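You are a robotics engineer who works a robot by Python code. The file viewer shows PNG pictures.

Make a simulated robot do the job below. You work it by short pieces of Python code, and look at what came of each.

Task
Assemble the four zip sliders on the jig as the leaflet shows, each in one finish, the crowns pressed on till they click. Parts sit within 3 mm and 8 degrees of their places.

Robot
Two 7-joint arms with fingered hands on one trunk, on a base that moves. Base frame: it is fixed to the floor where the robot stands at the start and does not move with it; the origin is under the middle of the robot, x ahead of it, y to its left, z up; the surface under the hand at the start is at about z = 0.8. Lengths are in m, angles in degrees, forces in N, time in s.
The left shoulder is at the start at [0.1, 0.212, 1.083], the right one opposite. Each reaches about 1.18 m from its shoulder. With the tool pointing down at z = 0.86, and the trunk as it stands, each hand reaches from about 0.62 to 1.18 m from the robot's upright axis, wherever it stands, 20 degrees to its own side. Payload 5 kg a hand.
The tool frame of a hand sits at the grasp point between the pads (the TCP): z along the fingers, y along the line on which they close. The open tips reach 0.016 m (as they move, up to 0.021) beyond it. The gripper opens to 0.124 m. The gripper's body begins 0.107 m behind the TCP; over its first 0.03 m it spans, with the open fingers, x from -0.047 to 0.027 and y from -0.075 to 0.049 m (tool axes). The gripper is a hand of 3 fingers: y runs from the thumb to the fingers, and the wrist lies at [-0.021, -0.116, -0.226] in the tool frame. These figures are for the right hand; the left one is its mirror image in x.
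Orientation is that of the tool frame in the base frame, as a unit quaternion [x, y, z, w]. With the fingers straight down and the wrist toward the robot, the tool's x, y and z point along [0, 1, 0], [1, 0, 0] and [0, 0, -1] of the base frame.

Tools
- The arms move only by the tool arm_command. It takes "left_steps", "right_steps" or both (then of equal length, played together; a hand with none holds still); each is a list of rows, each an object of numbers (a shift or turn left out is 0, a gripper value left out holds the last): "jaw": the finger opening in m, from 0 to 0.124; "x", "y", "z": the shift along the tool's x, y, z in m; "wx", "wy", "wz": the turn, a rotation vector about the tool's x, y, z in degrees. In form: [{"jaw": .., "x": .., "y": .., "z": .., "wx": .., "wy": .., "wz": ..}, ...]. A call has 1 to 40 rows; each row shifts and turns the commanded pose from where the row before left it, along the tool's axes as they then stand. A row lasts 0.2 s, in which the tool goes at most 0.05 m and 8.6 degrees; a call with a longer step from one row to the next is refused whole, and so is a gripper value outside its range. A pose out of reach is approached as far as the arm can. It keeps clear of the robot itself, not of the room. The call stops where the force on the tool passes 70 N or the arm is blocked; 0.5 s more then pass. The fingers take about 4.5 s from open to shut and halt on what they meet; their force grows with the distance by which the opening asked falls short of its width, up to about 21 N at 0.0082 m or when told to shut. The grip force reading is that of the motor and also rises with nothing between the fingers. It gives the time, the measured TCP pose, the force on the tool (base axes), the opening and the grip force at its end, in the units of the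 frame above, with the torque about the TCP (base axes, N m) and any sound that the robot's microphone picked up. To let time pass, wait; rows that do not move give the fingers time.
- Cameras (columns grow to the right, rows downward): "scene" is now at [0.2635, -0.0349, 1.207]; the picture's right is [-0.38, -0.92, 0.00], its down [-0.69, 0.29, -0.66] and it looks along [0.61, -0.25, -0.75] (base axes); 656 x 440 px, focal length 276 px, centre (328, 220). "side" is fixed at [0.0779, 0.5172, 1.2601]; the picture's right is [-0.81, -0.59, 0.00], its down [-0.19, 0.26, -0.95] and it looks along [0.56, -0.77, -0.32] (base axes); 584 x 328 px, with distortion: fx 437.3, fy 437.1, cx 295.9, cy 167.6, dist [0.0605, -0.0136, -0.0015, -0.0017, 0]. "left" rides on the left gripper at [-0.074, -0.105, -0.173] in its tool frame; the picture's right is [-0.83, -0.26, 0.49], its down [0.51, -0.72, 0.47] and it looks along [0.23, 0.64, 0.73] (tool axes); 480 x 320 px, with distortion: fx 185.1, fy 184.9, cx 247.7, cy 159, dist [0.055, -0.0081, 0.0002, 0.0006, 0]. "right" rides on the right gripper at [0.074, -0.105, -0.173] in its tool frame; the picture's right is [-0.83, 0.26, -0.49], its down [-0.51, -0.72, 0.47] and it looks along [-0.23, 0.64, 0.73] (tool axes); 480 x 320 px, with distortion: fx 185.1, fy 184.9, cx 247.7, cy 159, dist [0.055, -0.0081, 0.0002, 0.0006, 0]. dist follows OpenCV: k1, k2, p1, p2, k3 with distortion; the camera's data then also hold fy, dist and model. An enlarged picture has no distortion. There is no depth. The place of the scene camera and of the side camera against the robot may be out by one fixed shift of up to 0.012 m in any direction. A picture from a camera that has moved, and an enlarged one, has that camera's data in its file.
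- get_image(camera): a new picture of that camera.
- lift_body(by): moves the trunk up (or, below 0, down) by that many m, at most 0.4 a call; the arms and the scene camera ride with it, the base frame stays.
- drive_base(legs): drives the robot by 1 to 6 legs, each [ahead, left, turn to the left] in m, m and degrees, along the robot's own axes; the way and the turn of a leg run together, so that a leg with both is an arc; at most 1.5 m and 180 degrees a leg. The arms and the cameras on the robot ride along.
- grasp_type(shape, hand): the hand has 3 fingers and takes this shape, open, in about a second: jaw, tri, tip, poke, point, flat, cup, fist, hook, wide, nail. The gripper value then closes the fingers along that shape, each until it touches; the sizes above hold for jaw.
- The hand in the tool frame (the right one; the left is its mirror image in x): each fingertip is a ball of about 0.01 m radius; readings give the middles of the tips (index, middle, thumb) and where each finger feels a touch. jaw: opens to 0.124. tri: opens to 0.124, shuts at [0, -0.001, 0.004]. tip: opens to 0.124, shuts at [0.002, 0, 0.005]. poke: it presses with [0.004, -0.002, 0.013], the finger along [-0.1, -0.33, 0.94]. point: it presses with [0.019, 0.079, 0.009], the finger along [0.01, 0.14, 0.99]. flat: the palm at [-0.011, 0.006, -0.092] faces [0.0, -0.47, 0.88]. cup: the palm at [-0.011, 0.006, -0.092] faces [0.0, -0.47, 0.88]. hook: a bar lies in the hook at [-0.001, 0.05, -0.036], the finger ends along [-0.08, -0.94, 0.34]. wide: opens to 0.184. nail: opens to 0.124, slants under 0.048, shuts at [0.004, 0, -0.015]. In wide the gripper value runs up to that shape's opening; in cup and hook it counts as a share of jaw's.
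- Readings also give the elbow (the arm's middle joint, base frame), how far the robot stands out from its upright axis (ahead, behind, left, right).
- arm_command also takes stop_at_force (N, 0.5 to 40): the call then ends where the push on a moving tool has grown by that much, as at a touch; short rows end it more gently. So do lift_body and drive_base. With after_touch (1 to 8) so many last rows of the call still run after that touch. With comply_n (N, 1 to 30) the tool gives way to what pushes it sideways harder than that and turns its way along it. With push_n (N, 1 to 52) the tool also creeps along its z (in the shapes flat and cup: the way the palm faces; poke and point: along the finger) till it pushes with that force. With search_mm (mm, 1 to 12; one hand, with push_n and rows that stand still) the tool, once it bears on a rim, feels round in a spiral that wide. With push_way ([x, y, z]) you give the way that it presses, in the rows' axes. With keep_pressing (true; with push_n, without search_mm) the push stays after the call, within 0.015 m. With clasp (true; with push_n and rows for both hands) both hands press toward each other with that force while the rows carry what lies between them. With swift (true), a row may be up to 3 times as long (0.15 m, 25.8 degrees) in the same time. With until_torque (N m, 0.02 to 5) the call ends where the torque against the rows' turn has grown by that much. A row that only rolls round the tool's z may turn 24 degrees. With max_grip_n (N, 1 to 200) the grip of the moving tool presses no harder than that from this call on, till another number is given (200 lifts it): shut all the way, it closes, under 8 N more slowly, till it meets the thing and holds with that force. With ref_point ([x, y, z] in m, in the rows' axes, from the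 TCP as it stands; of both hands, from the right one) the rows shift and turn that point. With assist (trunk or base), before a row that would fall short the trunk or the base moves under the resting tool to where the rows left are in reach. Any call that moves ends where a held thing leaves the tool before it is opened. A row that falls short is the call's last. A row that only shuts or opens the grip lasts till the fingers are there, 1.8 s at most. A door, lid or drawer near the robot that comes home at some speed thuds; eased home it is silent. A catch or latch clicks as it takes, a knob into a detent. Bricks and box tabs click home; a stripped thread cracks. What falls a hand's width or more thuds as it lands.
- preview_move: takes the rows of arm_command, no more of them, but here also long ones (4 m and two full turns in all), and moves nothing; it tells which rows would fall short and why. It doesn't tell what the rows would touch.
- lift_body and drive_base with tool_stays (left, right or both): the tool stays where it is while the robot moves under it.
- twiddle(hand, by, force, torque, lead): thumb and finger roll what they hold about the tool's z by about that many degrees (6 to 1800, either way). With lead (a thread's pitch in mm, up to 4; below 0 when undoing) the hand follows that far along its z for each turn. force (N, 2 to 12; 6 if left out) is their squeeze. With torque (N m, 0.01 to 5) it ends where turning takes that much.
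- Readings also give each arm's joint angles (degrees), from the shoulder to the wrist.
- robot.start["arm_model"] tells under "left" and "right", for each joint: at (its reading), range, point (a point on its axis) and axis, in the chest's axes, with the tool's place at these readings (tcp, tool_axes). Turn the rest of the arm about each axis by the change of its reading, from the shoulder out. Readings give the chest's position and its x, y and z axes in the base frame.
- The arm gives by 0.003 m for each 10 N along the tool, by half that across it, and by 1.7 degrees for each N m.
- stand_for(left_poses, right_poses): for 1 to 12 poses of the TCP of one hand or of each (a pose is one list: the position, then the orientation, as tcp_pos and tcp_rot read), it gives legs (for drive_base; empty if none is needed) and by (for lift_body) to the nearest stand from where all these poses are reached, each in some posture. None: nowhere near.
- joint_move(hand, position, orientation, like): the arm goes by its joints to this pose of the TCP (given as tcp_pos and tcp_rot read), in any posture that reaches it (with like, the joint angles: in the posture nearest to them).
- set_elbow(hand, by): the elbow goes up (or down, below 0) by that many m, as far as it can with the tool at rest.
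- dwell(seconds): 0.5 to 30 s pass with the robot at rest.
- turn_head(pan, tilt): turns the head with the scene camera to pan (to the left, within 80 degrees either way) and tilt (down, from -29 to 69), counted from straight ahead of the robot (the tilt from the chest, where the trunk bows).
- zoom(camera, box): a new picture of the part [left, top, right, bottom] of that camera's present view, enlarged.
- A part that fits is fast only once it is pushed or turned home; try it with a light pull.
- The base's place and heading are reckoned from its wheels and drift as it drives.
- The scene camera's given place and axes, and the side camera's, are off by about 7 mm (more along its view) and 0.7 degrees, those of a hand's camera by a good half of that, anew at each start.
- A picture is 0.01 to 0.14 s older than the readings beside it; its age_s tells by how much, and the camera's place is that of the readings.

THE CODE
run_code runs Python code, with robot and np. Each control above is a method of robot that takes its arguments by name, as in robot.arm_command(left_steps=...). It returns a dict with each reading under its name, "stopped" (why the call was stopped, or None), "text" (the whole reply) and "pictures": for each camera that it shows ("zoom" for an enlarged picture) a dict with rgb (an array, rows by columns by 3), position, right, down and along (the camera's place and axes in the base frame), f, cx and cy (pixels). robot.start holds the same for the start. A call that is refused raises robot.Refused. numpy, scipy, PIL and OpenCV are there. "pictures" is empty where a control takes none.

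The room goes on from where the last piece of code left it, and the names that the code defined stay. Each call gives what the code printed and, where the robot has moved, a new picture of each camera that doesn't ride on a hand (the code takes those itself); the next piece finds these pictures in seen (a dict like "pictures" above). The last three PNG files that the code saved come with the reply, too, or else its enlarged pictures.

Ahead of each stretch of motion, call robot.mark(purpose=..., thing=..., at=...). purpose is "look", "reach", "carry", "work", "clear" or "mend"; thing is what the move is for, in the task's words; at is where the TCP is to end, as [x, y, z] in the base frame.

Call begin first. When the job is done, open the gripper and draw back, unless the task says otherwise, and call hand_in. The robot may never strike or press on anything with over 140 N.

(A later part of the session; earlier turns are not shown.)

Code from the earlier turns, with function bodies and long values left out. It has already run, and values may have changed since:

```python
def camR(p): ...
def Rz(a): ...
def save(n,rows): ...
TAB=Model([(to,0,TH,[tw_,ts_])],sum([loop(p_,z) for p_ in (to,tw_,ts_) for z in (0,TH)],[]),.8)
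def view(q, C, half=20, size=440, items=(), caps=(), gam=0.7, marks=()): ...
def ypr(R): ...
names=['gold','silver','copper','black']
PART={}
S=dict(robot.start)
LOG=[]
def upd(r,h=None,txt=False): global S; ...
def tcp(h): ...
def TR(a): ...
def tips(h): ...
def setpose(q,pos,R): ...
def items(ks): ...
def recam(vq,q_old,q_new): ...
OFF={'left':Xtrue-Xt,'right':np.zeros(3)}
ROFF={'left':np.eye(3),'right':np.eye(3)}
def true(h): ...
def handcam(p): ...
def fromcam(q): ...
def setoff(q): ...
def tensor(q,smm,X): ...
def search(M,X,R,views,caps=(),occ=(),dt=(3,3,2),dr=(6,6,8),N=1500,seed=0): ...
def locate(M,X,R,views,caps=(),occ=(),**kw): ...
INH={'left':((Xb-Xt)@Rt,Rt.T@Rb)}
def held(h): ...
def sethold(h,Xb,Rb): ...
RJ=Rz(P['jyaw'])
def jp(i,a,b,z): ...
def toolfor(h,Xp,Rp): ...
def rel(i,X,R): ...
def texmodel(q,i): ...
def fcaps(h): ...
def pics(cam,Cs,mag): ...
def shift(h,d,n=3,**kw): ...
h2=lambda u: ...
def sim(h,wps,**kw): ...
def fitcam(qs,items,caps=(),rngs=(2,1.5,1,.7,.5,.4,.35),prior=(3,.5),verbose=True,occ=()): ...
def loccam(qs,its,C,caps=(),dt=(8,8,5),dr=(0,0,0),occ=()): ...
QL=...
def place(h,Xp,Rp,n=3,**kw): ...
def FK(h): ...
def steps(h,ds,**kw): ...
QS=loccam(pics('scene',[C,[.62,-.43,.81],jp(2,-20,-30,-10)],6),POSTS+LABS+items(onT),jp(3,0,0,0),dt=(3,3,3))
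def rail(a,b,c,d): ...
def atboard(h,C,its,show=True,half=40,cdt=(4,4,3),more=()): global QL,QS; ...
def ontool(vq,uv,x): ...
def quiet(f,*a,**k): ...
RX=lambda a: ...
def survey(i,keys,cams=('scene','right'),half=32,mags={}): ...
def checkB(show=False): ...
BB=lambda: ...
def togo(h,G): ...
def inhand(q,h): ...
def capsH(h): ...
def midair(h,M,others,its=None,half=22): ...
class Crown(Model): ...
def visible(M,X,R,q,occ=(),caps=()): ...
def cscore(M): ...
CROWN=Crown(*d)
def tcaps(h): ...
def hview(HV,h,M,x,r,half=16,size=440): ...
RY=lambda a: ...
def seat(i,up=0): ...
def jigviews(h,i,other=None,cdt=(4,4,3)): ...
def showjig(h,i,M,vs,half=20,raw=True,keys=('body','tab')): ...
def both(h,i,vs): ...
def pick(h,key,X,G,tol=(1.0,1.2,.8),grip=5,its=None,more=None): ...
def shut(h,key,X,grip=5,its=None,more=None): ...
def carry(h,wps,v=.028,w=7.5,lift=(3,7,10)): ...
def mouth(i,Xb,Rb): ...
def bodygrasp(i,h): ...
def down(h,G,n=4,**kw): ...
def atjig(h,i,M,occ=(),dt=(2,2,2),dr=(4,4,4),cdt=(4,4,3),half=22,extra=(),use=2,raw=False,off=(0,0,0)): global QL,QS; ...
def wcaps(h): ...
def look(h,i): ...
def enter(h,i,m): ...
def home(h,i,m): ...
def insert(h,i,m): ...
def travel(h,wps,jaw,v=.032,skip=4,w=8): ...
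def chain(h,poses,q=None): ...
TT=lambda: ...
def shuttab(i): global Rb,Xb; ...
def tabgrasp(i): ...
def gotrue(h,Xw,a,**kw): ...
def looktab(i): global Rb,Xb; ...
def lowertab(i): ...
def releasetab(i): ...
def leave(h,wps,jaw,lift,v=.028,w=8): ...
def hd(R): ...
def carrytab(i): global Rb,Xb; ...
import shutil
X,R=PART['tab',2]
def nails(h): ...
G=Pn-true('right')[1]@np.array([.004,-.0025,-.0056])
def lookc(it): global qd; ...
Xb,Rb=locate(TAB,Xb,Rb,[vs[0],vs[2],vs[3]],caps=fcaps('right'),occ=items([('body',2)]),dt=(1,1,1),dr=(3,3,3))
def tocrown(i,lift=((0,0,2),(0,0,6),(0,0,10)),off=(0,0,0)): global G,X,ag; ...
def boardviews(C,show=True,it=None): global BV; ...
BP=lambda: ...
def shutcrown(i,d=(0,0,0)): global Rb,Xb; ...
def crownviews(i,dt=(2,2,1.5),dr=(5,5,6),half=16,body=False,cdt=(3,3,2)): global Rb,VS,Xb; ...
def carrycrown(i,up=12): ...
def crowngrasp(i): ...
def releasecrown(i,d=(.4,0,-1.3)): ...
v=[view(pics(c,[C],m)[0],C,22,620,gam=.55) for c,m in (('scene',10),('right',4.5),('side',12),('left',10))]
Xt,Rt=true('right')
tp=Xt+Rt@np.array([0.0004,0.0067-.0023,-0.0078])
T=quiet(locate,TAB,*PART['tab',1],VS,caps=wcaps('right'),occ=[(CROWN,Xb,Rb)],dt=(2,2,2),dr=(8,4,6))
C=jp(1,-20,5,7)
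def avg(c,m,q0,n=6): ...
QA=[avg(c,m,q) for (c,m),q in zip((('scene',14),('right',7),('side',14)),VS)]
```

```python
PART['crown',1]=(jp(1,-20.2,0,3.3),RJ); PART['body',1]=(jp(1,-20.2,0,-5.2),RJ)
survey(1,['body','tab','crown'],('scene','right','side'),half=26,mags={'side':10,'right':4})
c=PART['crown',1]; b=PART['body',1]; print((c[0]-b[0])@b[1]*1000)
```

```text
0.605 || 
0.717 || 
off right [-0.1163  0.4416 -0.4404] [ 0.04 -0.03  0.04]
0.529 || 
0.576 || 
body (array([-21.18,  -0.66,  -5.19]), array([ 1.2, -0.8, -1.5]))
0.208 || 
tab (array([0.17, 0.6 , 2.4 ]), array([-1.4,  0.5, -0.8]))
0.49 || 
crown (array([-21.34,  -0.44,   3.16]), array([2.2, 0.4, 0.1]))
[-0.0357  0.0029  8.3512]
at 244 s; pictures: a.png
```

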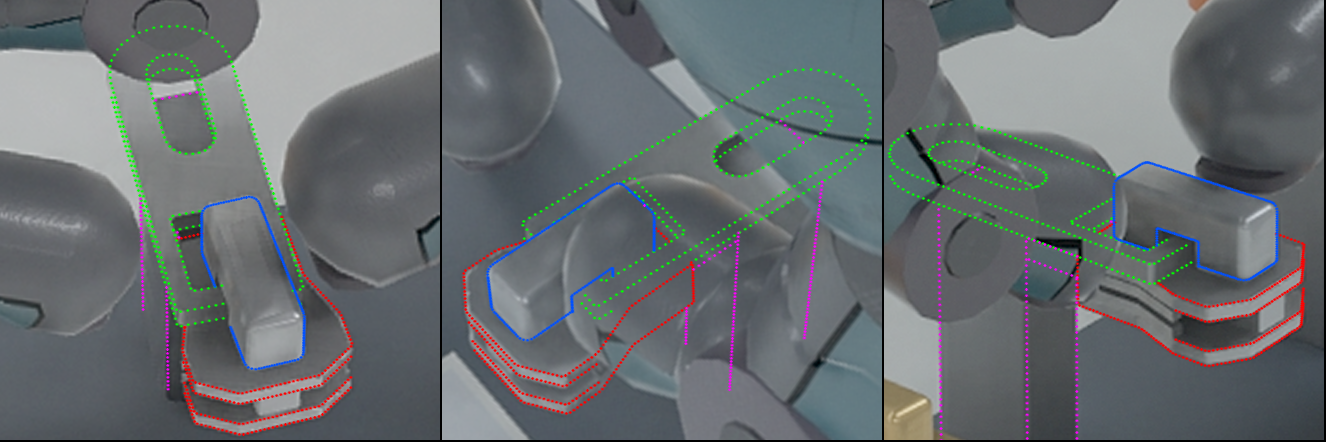

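```python
def crowngrasp(i):
    X,R=PART['crown',i]; ag=[(ypr(R)[0]+90)%180-90+84,-3.3,0]; G=X-TR(ag)@np.array([.0022,-.0042,0]); G[2]=.8068; return X,G,ag
tocrown(2,off=(-.5,.8,-.6)); shutil.copy('a.png','b.png')
survey(1,['body','tab','crown'],('scene','side','left'),mags={'side':8,'left':8})
c=PART['crown',1]; b=PART['body',1]; print((c[0]-b[0])@b[1]*1000)
```

```text
[ 0.6855 -0.0621  0.8068] [np.float64(93.3), -3.3, 0]
t 247.7 stop None | right [ 0.6856 -0.0626  0.8234] [93.32 -3.21  0.14] F [0.8, 0.4, -0.6] gap 0.0157 grip 0.0
    right joints allow a turn about the tool's z of: [190.0, -150.0]
[133.5, 47.0, -104.3, 105.2, 122.3, -49.5, -49.3] [0.4502, -0.5366, 1.1172] [[0.0055, 0.0167, -0.0143], [-0.0116, -0.0034, -0.0572], [0.0032, -0.0178, -0.016]]
0.463 | 0.467 || off right [-1.2628 -0.9689  0.575 ] [-0.14  0.16 -0.34] TRUE [ 0.6843 -0.0636  0.824 ] [93.  -3.1  0.3]
to go (level tool axes) [-1.23  1.37 17.17]
0.63 || 
0.588 || 
0.386 || 
off left [-0.9989 -3.7445  3.1061] [ 0.08 -0.95 -0.  ]
0.669 || 
body (array([-21.56,  -0.23,  -4.61]), array([ 1.3, -1.5, -0.6]))
0.545 || 
tab (array([-0.15,  0.72,  2.93]), array([-0.7, -0.2, -2.9]))
0.531 || 
crown (array([-21.65,  -0.27,   3.75]), array([ 1.7, -1.4,  0.7]))
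[ 0.1322 -0.1185  8.3572]
at 248 s; pictures: scene, side, b.png, a.png
```

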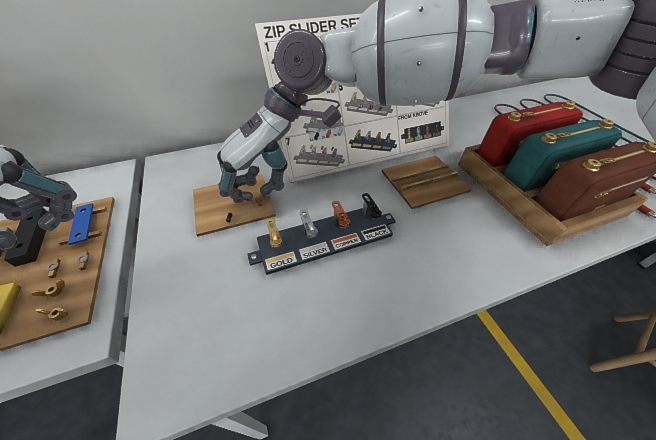

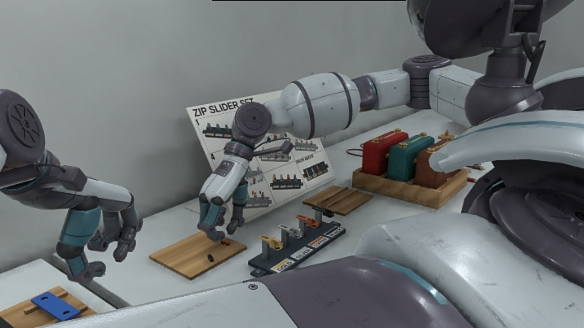

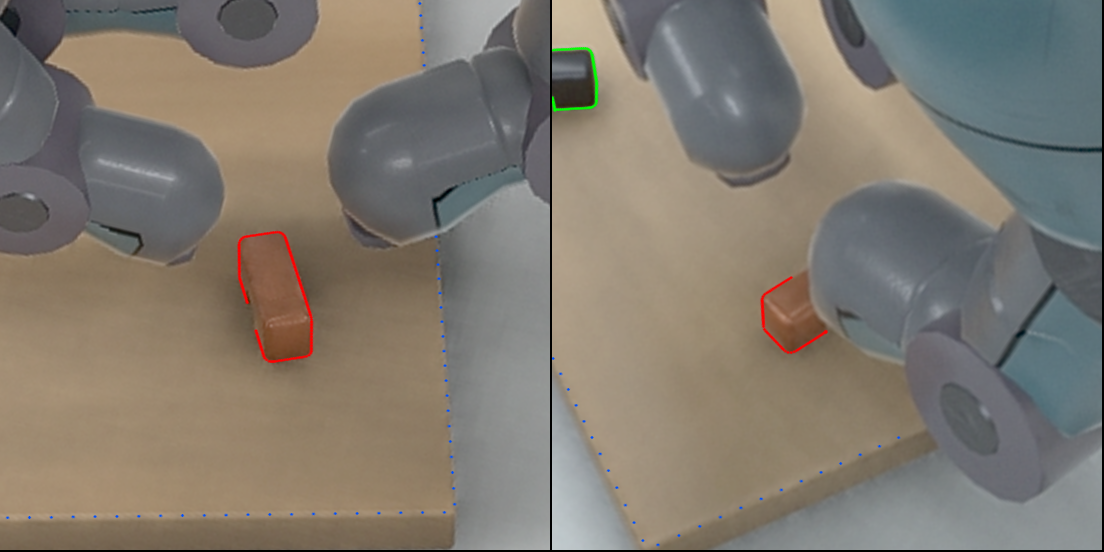

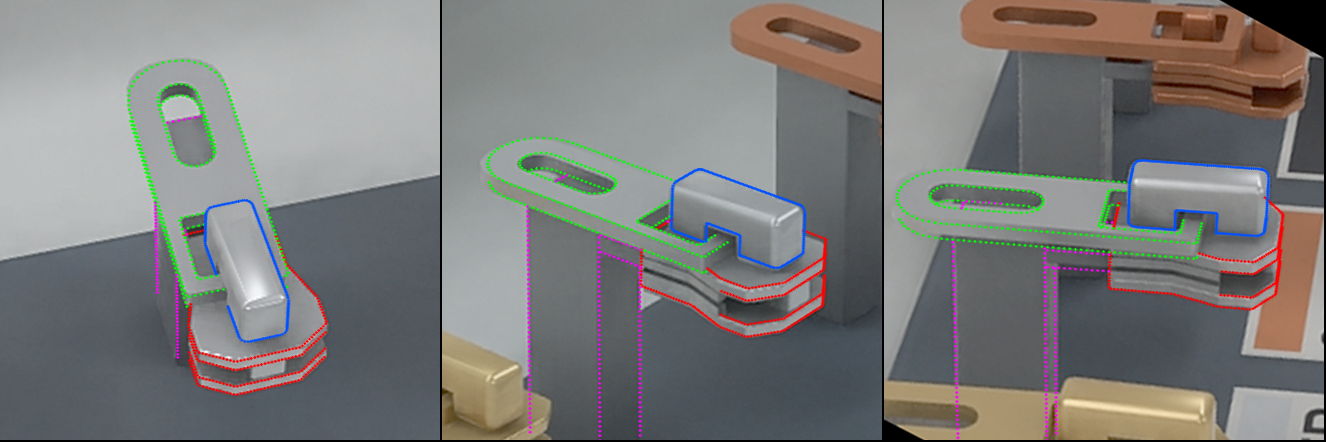

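```python
def getcrown(i):
    x,r=search(CROWN,*PART['crown',i],[QS[0],QL[0]],caps=fcaps('right'),dt=(2,2,0),dr=(0,0,6),N=300)
    if np.linalg.norm(x-PART['crown',i][0])>.001: print('MOVED?'); return
    down('right',G,n=5); quiet(atboard,'right',X,BP(),show=False,more=[[.71,-.03,.81]]); e=togo('right',G)
    if (np.abs(e)<[2.2,2.2,1.6]).all():
        d=(G-true('right')[0])*800
        shutcrown(i,d if (np.abs(e)>[1,.9,.5]).any() else (0,0,0))
    else: boardviews(X)
getcrown(2)
```

```text
search [-0.  -0.1  0.   0.   0.  -0. ] 0.502
t 249.0 stop None | right [ 0.6874 -0.0604  0.8062] [93.32 -3.22  0.25] F [-0.3, 0.3, -0.2] gap 0.0157 grip 0.1
    right joints allow a turn about the tool's z of: [30.0, -150.0]
0.553 | 0.454 || off right [-1.0958 -0.7757  0.0342] [ 0.17 -0.12 -0.31] TRUE [ 0.6863 -0.0612  0.8062] [93.  -3.4  0.1]
to go (level tool axes) [ 0.86 -0.92 -0.57]
t 250.7 stop None | right [ 0.6876 -0.0618  0.8071] [93.21 -3.21  0.14] F [0.8, 0.3, 3.2] gap 0.0001 grip 5.7
    left_mean force: [-0.25, 0.02, 0.05]
    right_mean force: [0.27, 0.22, 1.71]
    right_touch: [[0.006, 0.0001, -0.0077], -, [0.0047, -0.0073, -0.0077]]
    right joints allow a turn about the tool's z of: [30.0, -150.0]
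[[0.0055, 0.0064, -0.014], [-0.0121, -0.0041, -0.0651], [0.0031, -0.0142, -0.0165]]
0.588 | 0.499 || off right [-1.5741 -1.4034  2.3235] [-0.14 -0.19  0.08] TRUE [ 0.686  -0.0632  0.8094] [93.3 -3.1 -0. ]
0.618 || 
0.388 || 
search [ 0.2 -0.3  0.6  1.7 -4.2  7.8] 0.394
fit n [106, 63, 84, 58] med 0.04 moved [ 0.1153 -0.1622  0.401 ] [ 0.6 -2.3 -1.6]
in hand [ 2.3462 -3.5211 -0.5325] part ypr [15.3 -6.6  2.2]
at 251 s; pictures: scene, side, a.png
```

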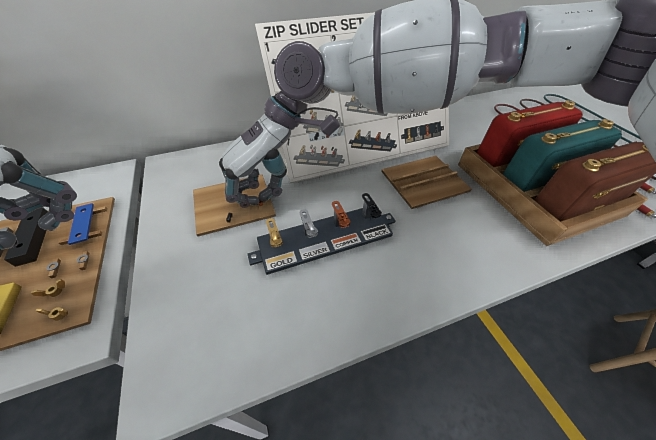

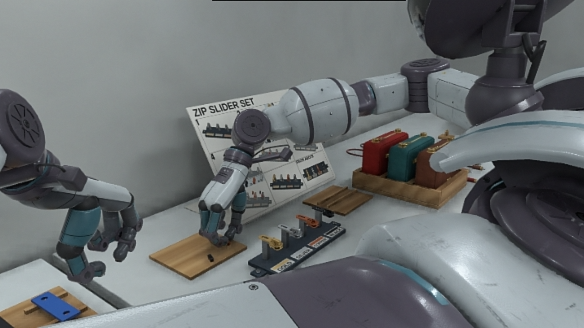

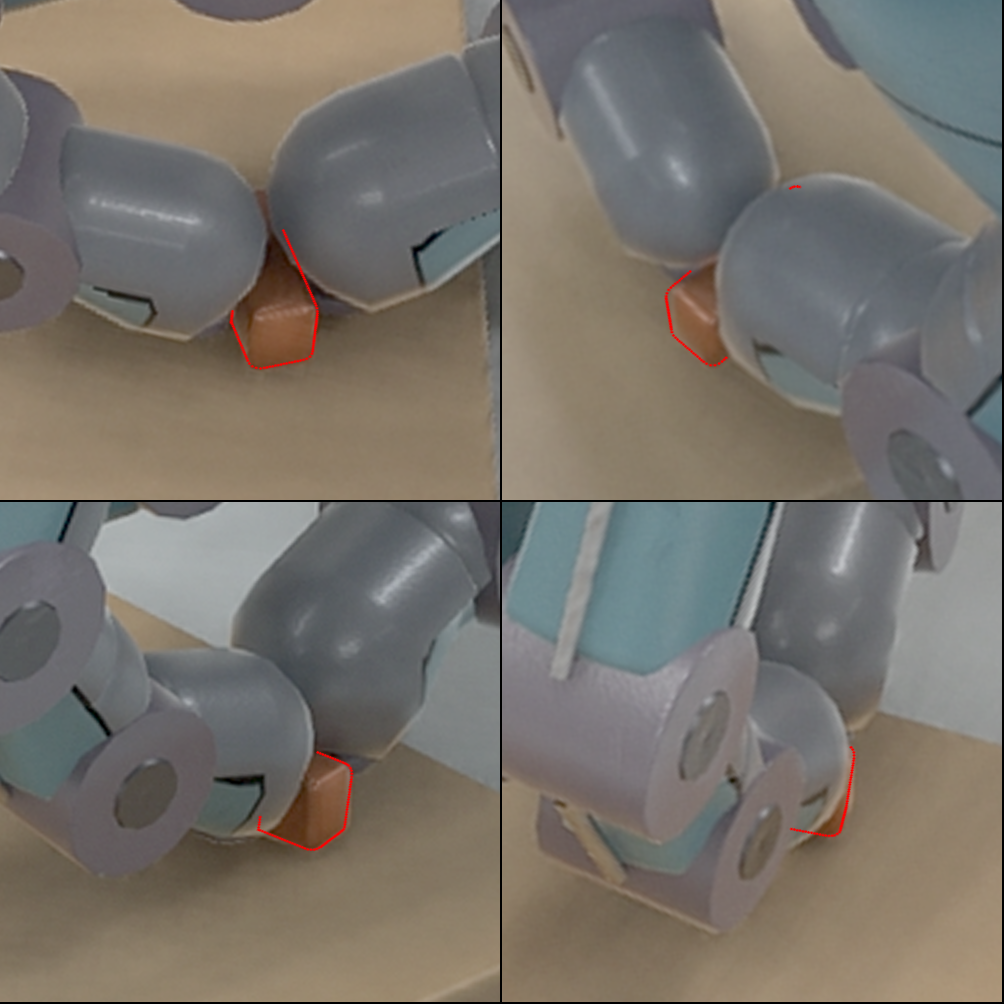

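```python
OFF['right']=np.array([-1.1,-.8,0])/1000; ROFF['right']=np.eye(3)
Xb,Rb=search(CROWN,*PART['crown',2],[BV[0],BV[2]],caps=wcaps('right'),dt=(1,1,0),dr=(4,0,8)); sethold('right',Xb,Rb)
INH['right']=(INH['right'][0],TR([84,-2.5,1.5]).T)
carrycrown(2,up=13.5)
```

```text
search [-0.  -0.5  0.   0.4  0.   7.1] 0.543
in hand [ 3.1534 -4.0602 -1.8713] part ypr [16.3 -0.   0.4]
[ 0.5477 -0.1865  0.8652] [81.8618 -2.5     1.5   ]
t 254.6 stop None | right [ 0.5481 -0.1881  0.8654] [82.04 -2.76  1.57] F [0.1, -0.4, 0.4] gap 0.0001 grip 4.4
    right_touch: [[0.0055, 0.001, -0.0075], -, [0.0042, -0.0073, -0.0059]]
    right joints allow a turn about the tool's z of: [60.0, -170.0]
[[0.0055, 0.0064, -0.014], [-0.0112, -0.0028, -0.068], [0.0031, -0.0142, -0.0165]] [142.2, 72.2, -107.4, 128.0, 115.6, -51.6, -35.5] [0.2735, -0.6573, 1.1211]
0.578 || 
off right [-1.049   0.4128 -0.4042] [-0.19 -0.08 -0.14]
0.734 || 
0.663 || 
0.499 || 
0.611 || 
0.582 || 
HAND (array([-20.5 ,  -1.75,  16.02]), array([ 0. , -0. ,  0.1])) 
CROWN (array([-20.51,  -3.25,  15.21]), array([ 2.8, -1.7,  2. ])) 
BODY (array([-20.11,   0.28,  -5.4 ]), array([-0.5,  0.1, -0.3])) crown in body [-0.39 -3.66 20.6 ]
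at 255 s; pictures: scene, side, a.png
```

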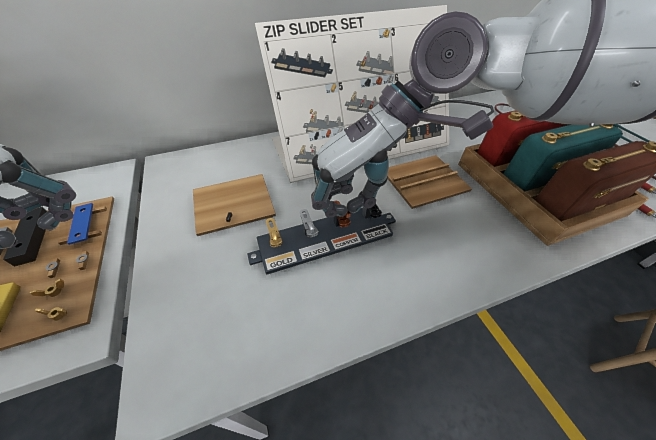

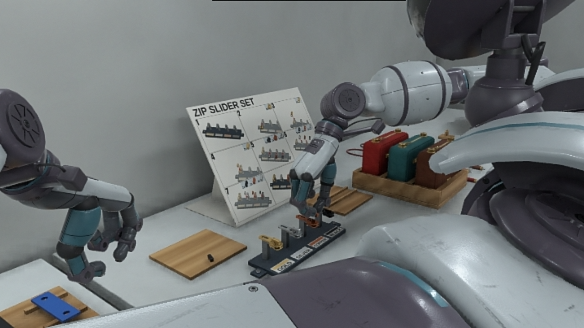

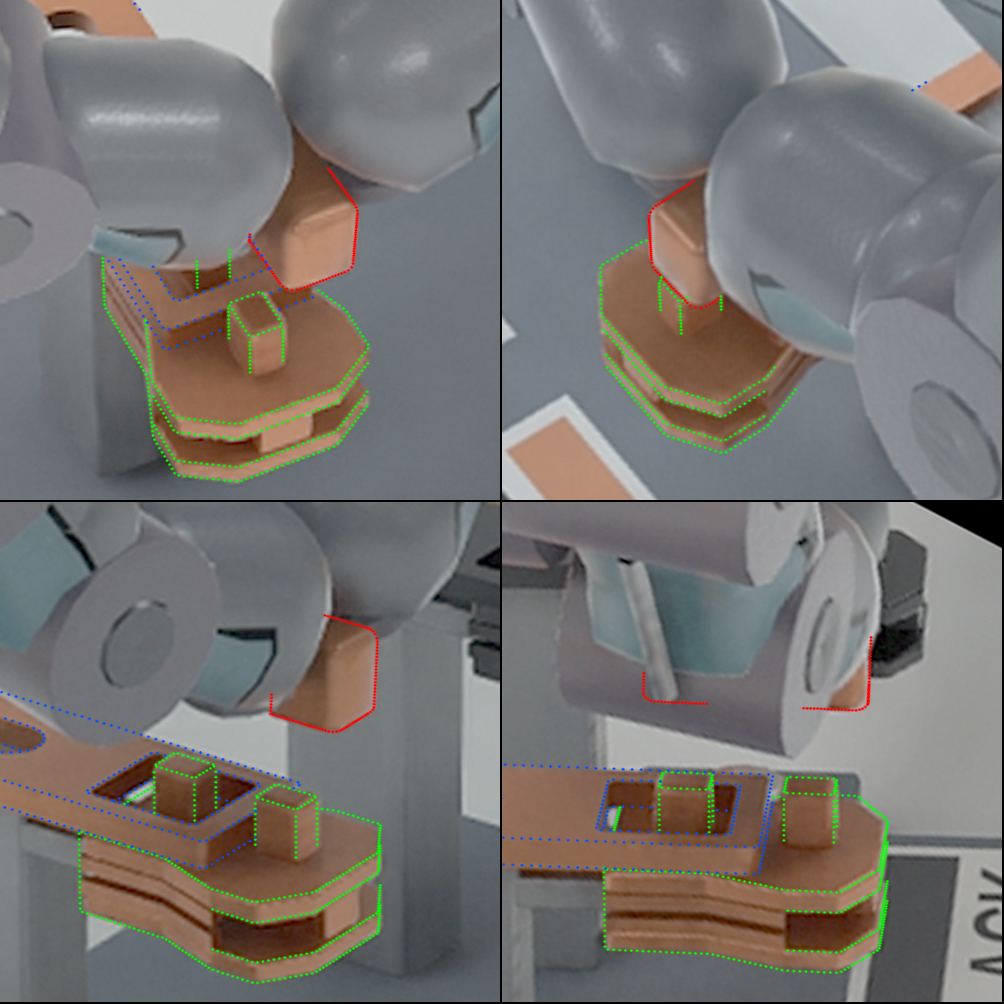

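```python
_wc=wcaps
def wcaps(h):
    X,R=true(h); t=np.array(S[h+'_fingertips'][0]); m=1 if h=='right' else -1
    return _wc(h)+[(X+R@(t+[m*a,.019,-.009]),.0105) for a in (-.008,-.004,0,.002)]
w=wcaps('right')
Xb,Rb=locate(CROWN,Xb,Rb,VS,caps=w,occ=items([('body',2),('tab',2)]),dt=(1,1,1),dr=(3,3,5)); print(rel(2,Xb,Rb))
sethold('right',Xb,Rb); PART['body',2]=crownviews.B
place('right',jp(2,-20.1,.25,9.3),RJ@Rz(np.radians(-.4))@RY(-.2),n=5); print(S['right_fingertips'])
crownviews(2,half=17,dt=(1,1,1),dr=(3,3,4))
```

```text
search [ 0.1 -0.1  0.  -1.2 -0.6 -0.5] 0.616
fit n [84, 64, 89, 43] med 0.055 moved [-0.1188  0.0937 -0.1065] [0.8 1.2 0.4]
(array([-20.55,  -3.28,  15.13]), array([ 2.7, -1.1,  1.7]))
in hand [ 3.0216 -5.6272 -1.0532] part ypr [ 0.6 -1.1  1.7]
t 255.8 stop None | right [ 0.5478 -0.1853  0.8597] [78.62 -0.84  1.93] F [0.3, 0.3, 0.1] gap 0.0001 grip 5.0
    right_touch: [[0.0055, 0.0003, -0.0085], -, [0.0035, -0.0068, -0.0068]]
    right joints allow a turn about the tool's z of: [60.0, -170.0]
[[0.0055, 0.0064, -0.014], [-0.0112, -0.0028, -0.068], [0.0031, -0.0142, -0.0165]]
0.574 || 
off right [-0.6831  0.9527 -0.8267] [-0.01 -0.09  0.03]
0.741 || 
0.668 || 
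0.506 || 
0.548 || 
0.615 || 
HAND (array([-20.89,   0.3 ,   9.2 ]), array([-0.5, -0.5, -0. ])) 
CROWN (array([-20.99,   0.47,   9.6 ]), array([-0.3,  1.2,  3.2])) 
BODY (array([-20.12,   0.05,  -5.29]), array([-0.5, -0.2, -1.7])) crown in body [-0.82 -0.02 14.89]
at 256 s; pictures: scene, side, a.png
```

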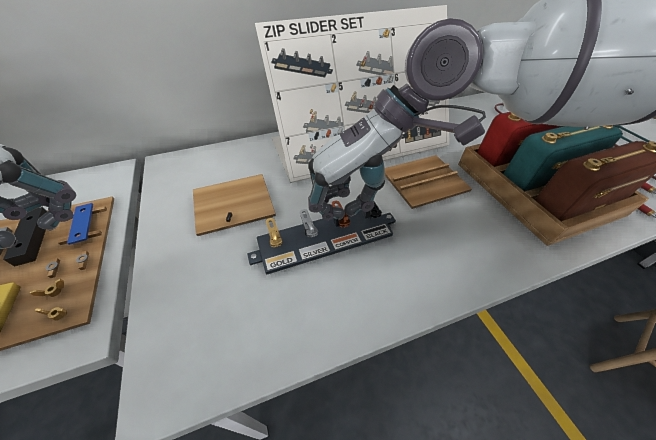

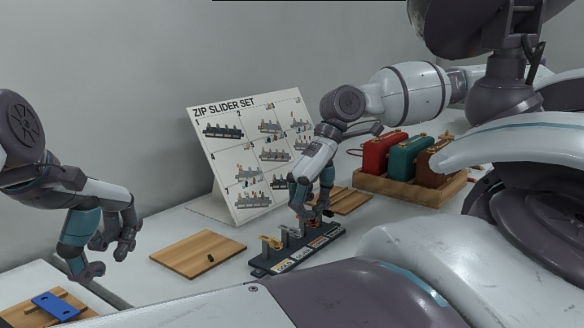

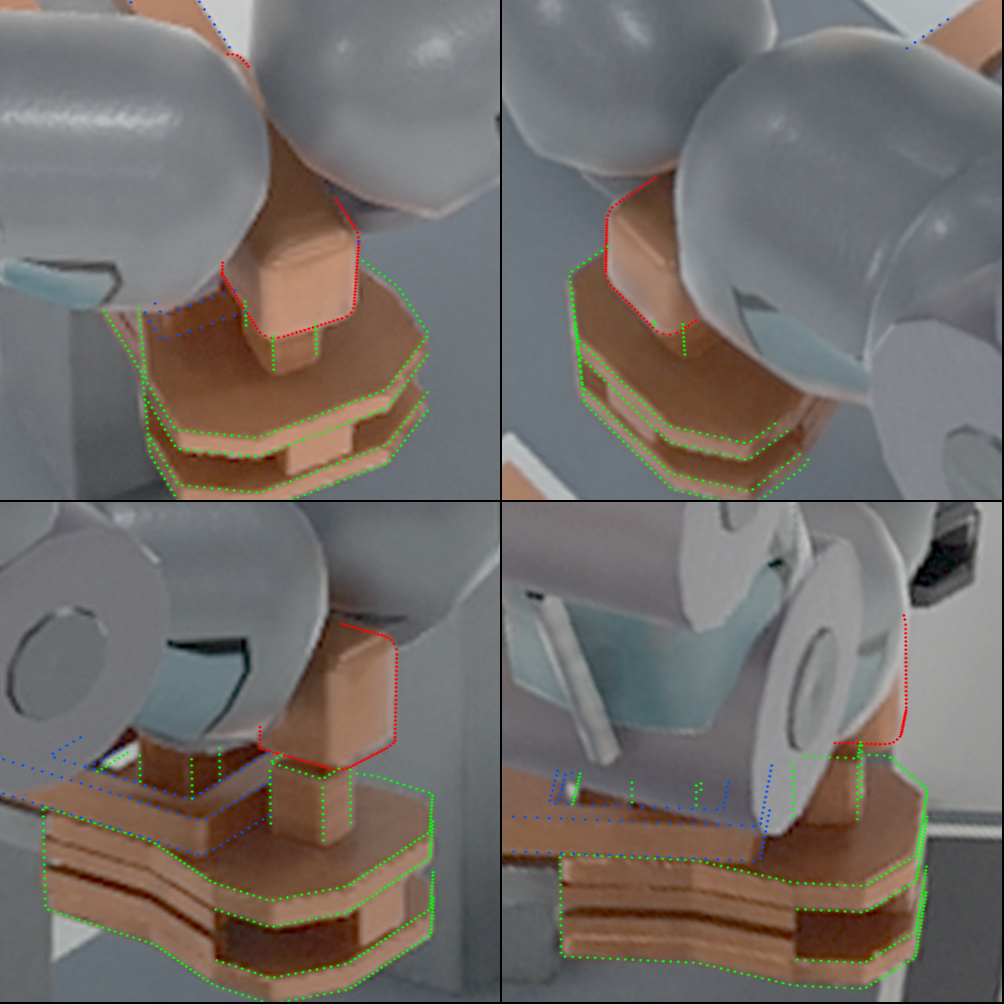

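```python
sethold('right',Xb,Rb)
steps('right',[(.35,-.15,-.4),(.3,-.1,-.8),(0,0,-.9),(0,0,-.6)],stop_at_force=2); print(S['right_fingertips'])
crownviews(2,half=16,dt=(1,1,1),dr=(3,3,3))
```

```text
in hand [ 3.1574 -5.4669 -1.4467] part ypr [-2.4  1.2  3.2]
t 256.9 stop None | right [ 0.5483 -0.186   0.8559] [78.62 -0.96  1.94] F [-1.3, -0.4, 0.4] gap 0.0001 grip 5.5
    right_touch: [[0.0039, -0.0001, -0.0079], -, [0.0043, -0.0077, -0.0059]]
    right joints allow a turn about the tool's z of: [60.0, -170.0]
fk [ 0.7 -0.  -2.5]
[[0.0055, 0.0064, -0.014], [-0.0112, -0.0028, -0.068], [0.0031, -0.0142, -0.0165]]
0.586 || 
off right [-0.1446  1.3338  0.2544] [-0.07 -0.02  0.04]
0.727 || 
0.674 || 
0.497 || 
0.605 || 
0.638 || 
HAND (array([-19.94,   0.19,   6.88]), array([-0.3,  1.2,  3.3])) 
CROWN (array([-19.84,   0.15,   6.78]), array([-0.1, -0.5,  1.5])) 
BODY (array([-19.74,  -0.04,  -5.27]), array([ 0.8, -1.3, -0.6])) crown in body [ 0.19  0.07 12.05]
at 257 s; pictures: scene, side, a.png
```

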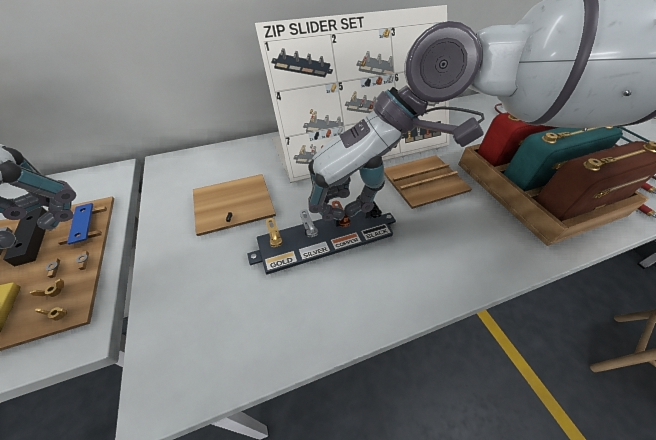

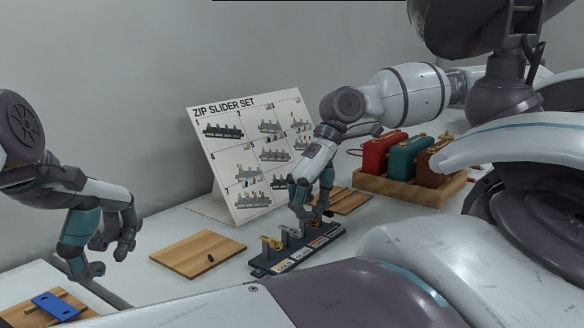

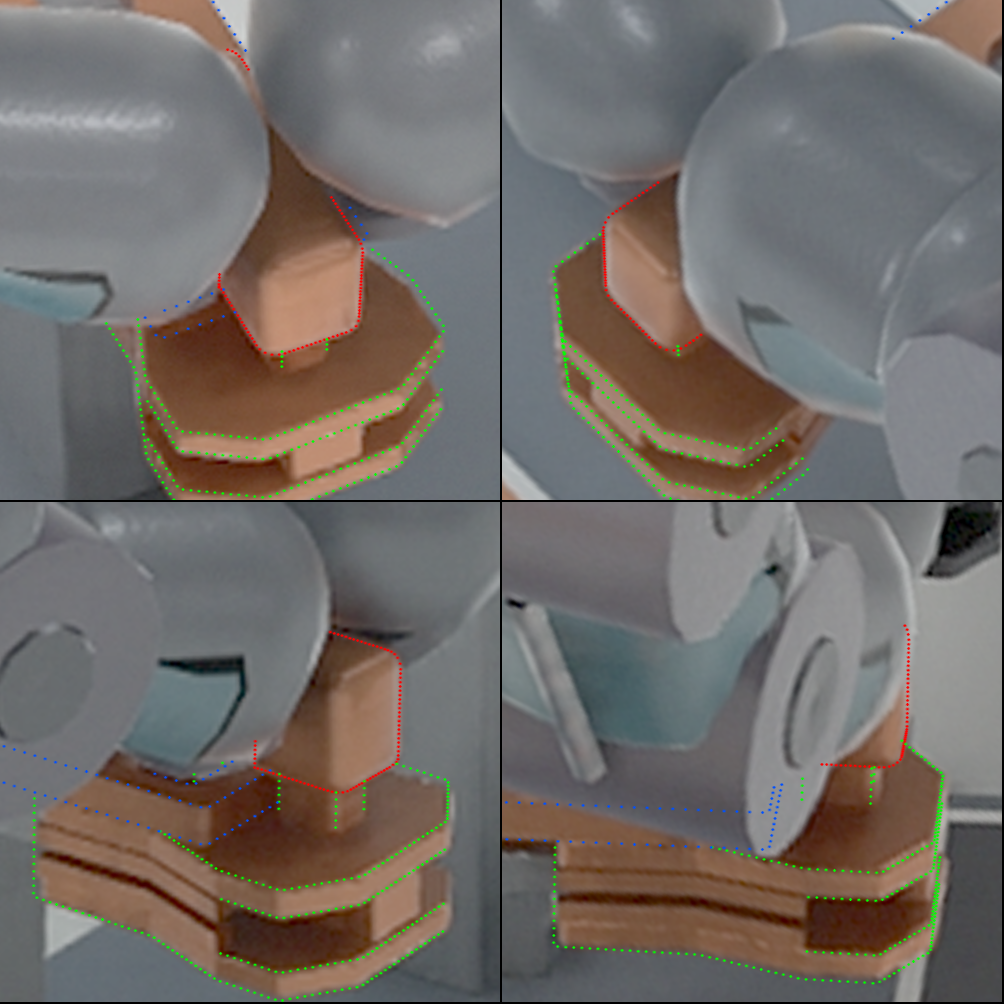

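```python
def presscrown(i,d=(0,0)):
    sethold('right',Xb,Rb)
    robot.mark(purpose='work',thing=names[i]+' crown',at=(tcp('right')[0]-[0,0,.0045]).tolist())
    steps('right',[(d[0]/2,d[1]/2,-1)]*2+[(0,0,-1)]*6,stop_at_force=6); print(S['right_fingertips']); sn='snap' in S['text']
    crownviews(i,half=16,dt=(1,1,2),dr=(4,4,3)); sethold('right',Xb,Rb); return sn
sn=presscrown(2,(-.2,0))
```

```text
in hand [ 3.0477 -5.4951 -1.3527] part ypr [-2.2 -0.5  1.5]
t 259.0 stop stopped in row 8 (right hand): the force on the tool changed by as much as was asked; the commanded pose now lies on the row's line, as far along as the tool got | right [ 0.5473 -0.1846  0.8528] [78.62 -0.84  1.93] F [-0.4, -0.7, 2.0] gap 0.0001 grip 5.3
    right_touch: [[0.0049, -0.0001, -0.0078], -, [0.005, -0.0076, -0.0065]]
    right joints allow a turn about the tool's z of: [60.0, -170.0]
    heard: snap
    stopped in row 8 (right hand): the force on the tool changed by as much as was asked; the commanded pose now lies on the row's line, as far along as the tool got
fk [-0.6  0.7 -3.1]
[[0.0055, 0.0064, -0.014], [-0.0112, -0.0028, -0.068], [0.0031, -0.0142, -0.0165]]
0.577 || 
off right [ 0.1725  0.9411 -0.2135] [ 0.03 -0.13  0.04]
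0.744 || 
0.672 || 
0.509 || 
0.643 || 
0.69 || 
HAND (array([-20.56,   1.13,   3.21]), array([-0.1, -0.6,  1.5])) 
CROWN (array([-20.44,   0.81,   3.53]), array([-0.9, -2.3,  0.9])) 
BODY (array([-20.08,   0.52,  -5.3 ]), array([-1. , -1. , -0.7])) crown in body [-0.2   0.17  8.84]
in hand [ 2.8861 -5.7826 -1.6891] part ypr [-3.1 -2.3  0.9]
at 259 s; pictures: scene, side, a.png
```

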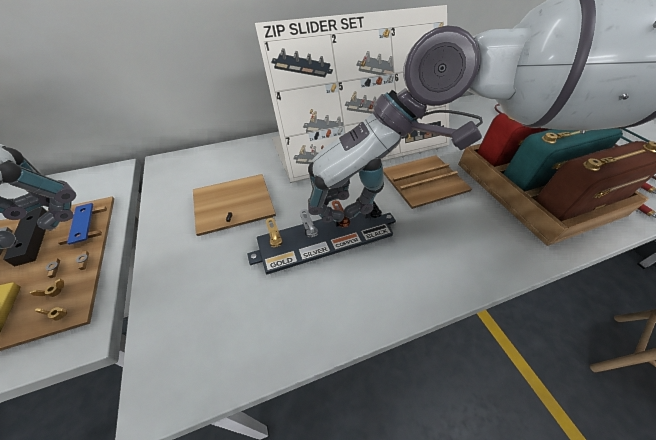

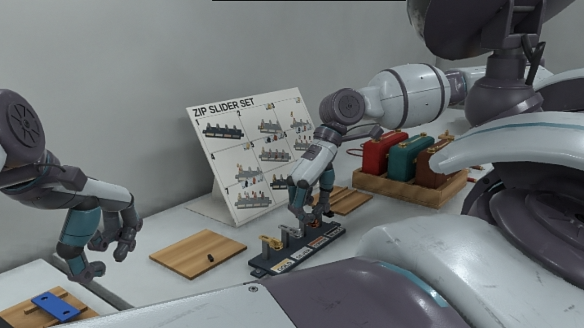

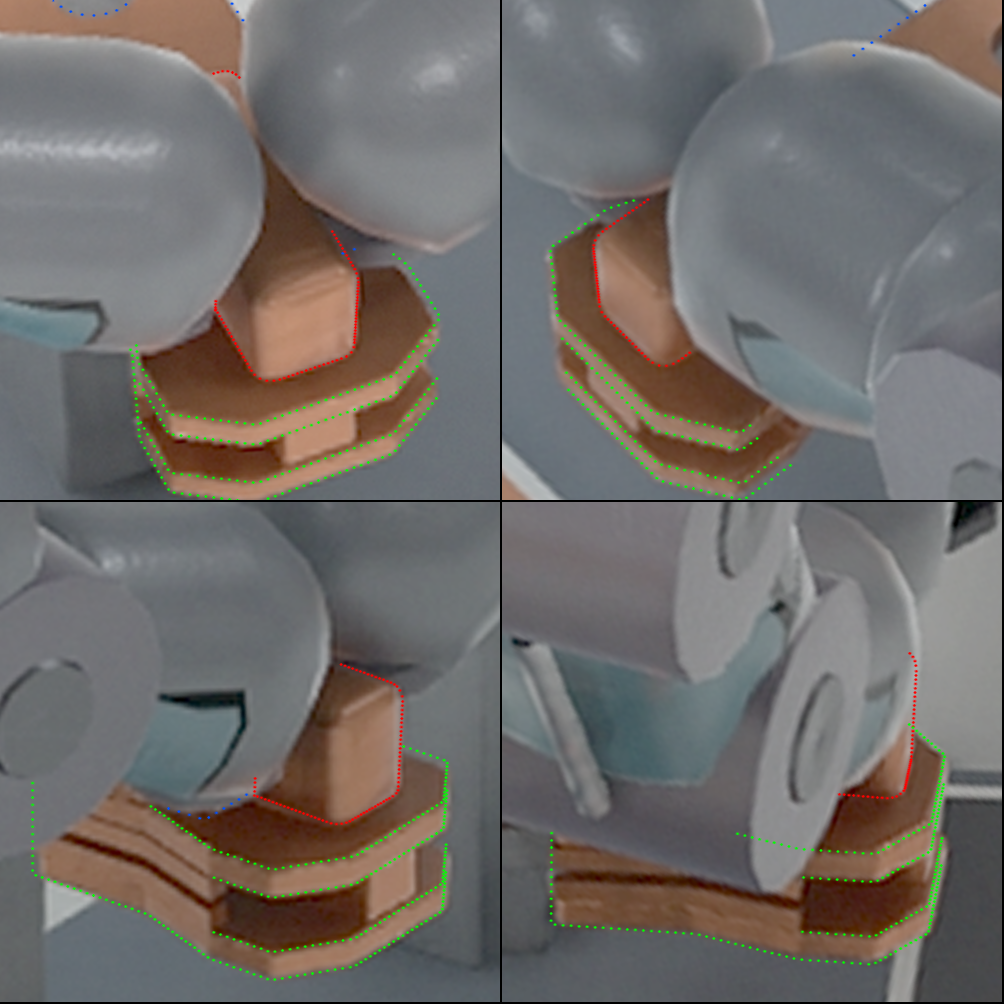

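```python
steps('right',[(.05,-.1,.75)]*4+[(0,0,0)]*3); print(S['right_fingertips'])
crownviews(2,half=16,dt=(1,1,2),dr=(3,3,3))
```

```text
t 260.4 stop None | right [ 0.5464 -0.1844  0.8538] [78.62 -0.96  1.94] F [-0.8, -1.1, -3.8] gap 0.0001 grip 5.5
    left_mean force: [0.29, 0.12, -0.16]
    right_mean force: [-0.58, -0.54, -3.69]
    right_touch: [[0.0032, 0.0007, -0.0059], -, [0.0022, -0.0054, -0.0055]]
    right joints allow a turn about the tool's z of: [60.0, -170.0]
fk [ 0.2 -0.8  1.1]
[[0.0061, 0.0073, -0.0121], [-0.0112, -0.0028, -0.068], [0.0035, -0.013, -0.0162]]
0.603 || 
off right [1.3224 0.1907 0.3937] [-0.04  0.    0.05]
0.751 || 
0.675 || 
0.499 || 
0.734 || 
0.705 || 
HAND (array([-20.16,   0.27,   5.14]), array([-0.9, -2.2,  0.9])) 
CROWN (array([-20.14,   0.57,   4.2 ]), array([-2.7, -1.8,  1.2])) 
BODY (array([-19.84,   0.54,  -4.6 ]), array([-1.1, -0.7, -0.3])) crown in body [-0.2  -0.03  8.8 ]
at 260 s; pictures: scene, side, a.png
```

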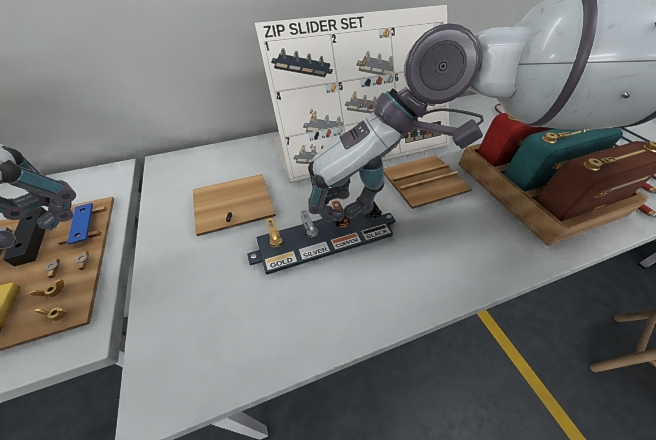

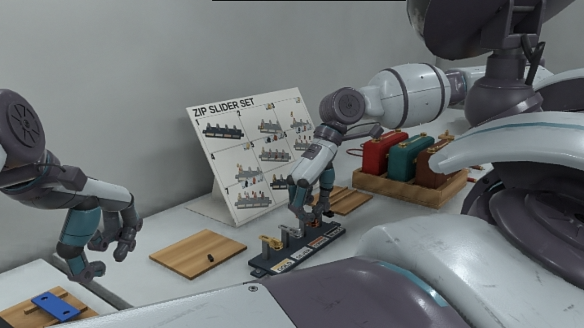

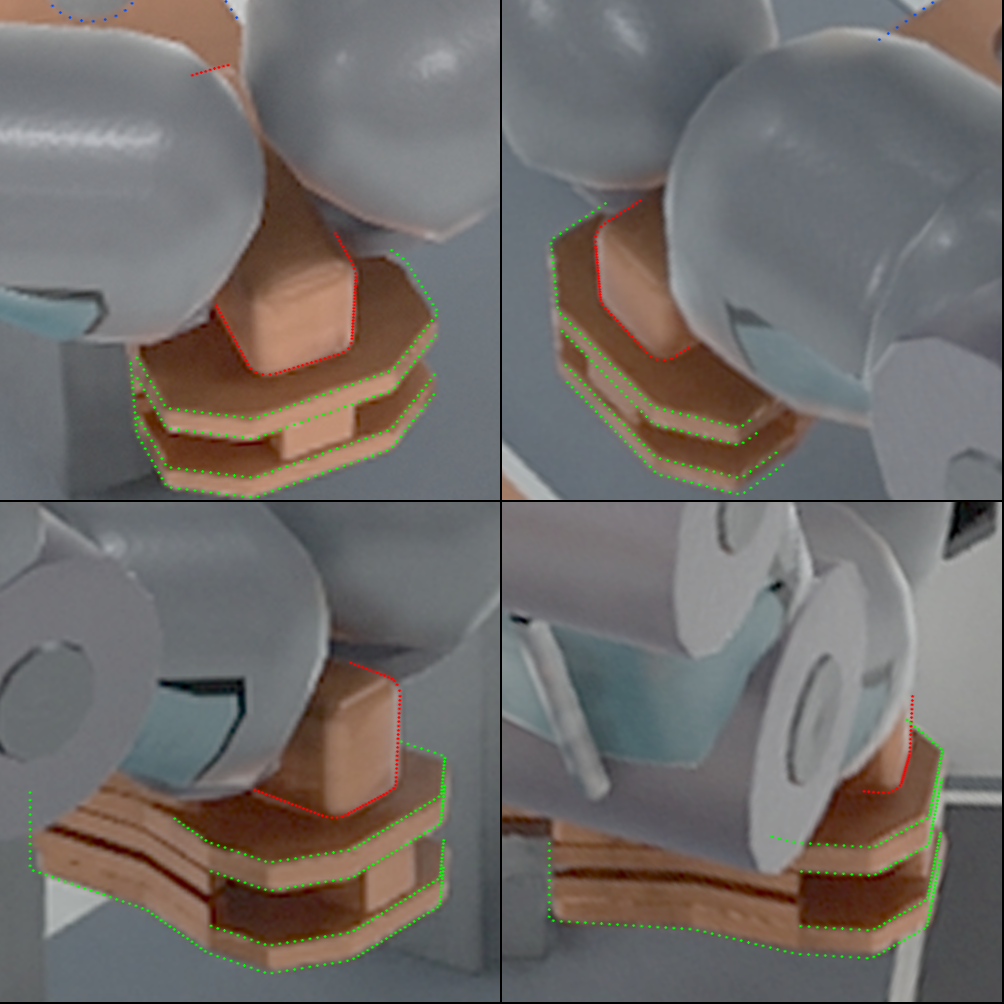

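```python
checkB()
def after(i):
    PART['crown',i]=(jp(i,-20.2,0,3.3),RJ); PART['body',i]=(jp(i,-20.2,0,-5.2),RJ)
    survey(i,['body','tab','crown'],('scene','side','left'),mags={'side':8,'left':8})
    c=PART['crown',i]; b=PART['body',i]; print((c[0]-b[0])@b[1]*1000)
def crowngrasp(i):
    X,R=PART['crown',i]; ag=[(ypr(R)[0]+90)%180-90+82,-2.5,0]; G=X-TR(ag)@np.array([.0028,-.0045,0]); G[2]=.8069; return X,G,ag
if releasecrown(2,(0,-.2,-1.5)) and np.linalg.norm(S['right_ft_force'])<2:
    tocrown(3,off=(-.5,0,-.3)); shutil.copy('a.png','b.png'); after(2)
```

```text
0.562 || 
('crown', 3) search [ 0.1 -0.   0.   0.   0.   0.5] 0.786
t 262.3 stop None | right [ 0.5468 -0.1846  0.8537] [78.62 -0.96  1.94] F [-0.8, 0.0, -0.8] gap 0.0139 grip 0.0
    right joints allow a turn about the tool's z of: [60.0, -170.0]
[ 0.6677 -0.002   0.8069] [np.float64(57.2), -2.5, 0]
t 266.1 stop None | right [ 0.6701 -0.0032  0.8237] [57.22 -2.19  0.28] F [-0.2, 0.5, 0.4] gap 0.0136 grip 0.1
    right joints allow a turn about the tool's z of: [140.0, -190.0]
[140.6, 43.4, -112.0, 118.8, 77.5, -37.4, 25.2] [0.4608, -0.5168, 1.1607] [[0.0054, 0.0174, -0.0133], [-0.0133, -0.0039, -0.0569], [0.0022, -0.0174, -0.0154]]
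0.564 | 0.516 || off right [ 0.9483  0.7501 -0.7131] [-0.27  0.08  0.05] TRUE [ 0.671  -0.0024  0.823 ] [57.3 -1.9  0.2]
to go (level tool axes) [ 3.04 -1.38 16.09]
0.593 || 
0.582 || 
0.368 || 
off left [-0.458  -3.4916  3.3659] [ 0.07 -0.71  0.  ]
0.651 || 
body (array([-20.44,   0.65,  -4.85]), array([-1.3, -0.5, -0.7]))
0.628 || 
tab (array([0.81, 0.09, 2.83]), array([ 0.1, -0. ,  0.4]))
0.584 || 
crown (array([-20.23,   0.65,   3.43]), array([-0. , -0.1,  0.5]))
[ 0.2866 -0.0902  8.2781]
at 266 s; pictures: scene, side, b.png, a.png
```

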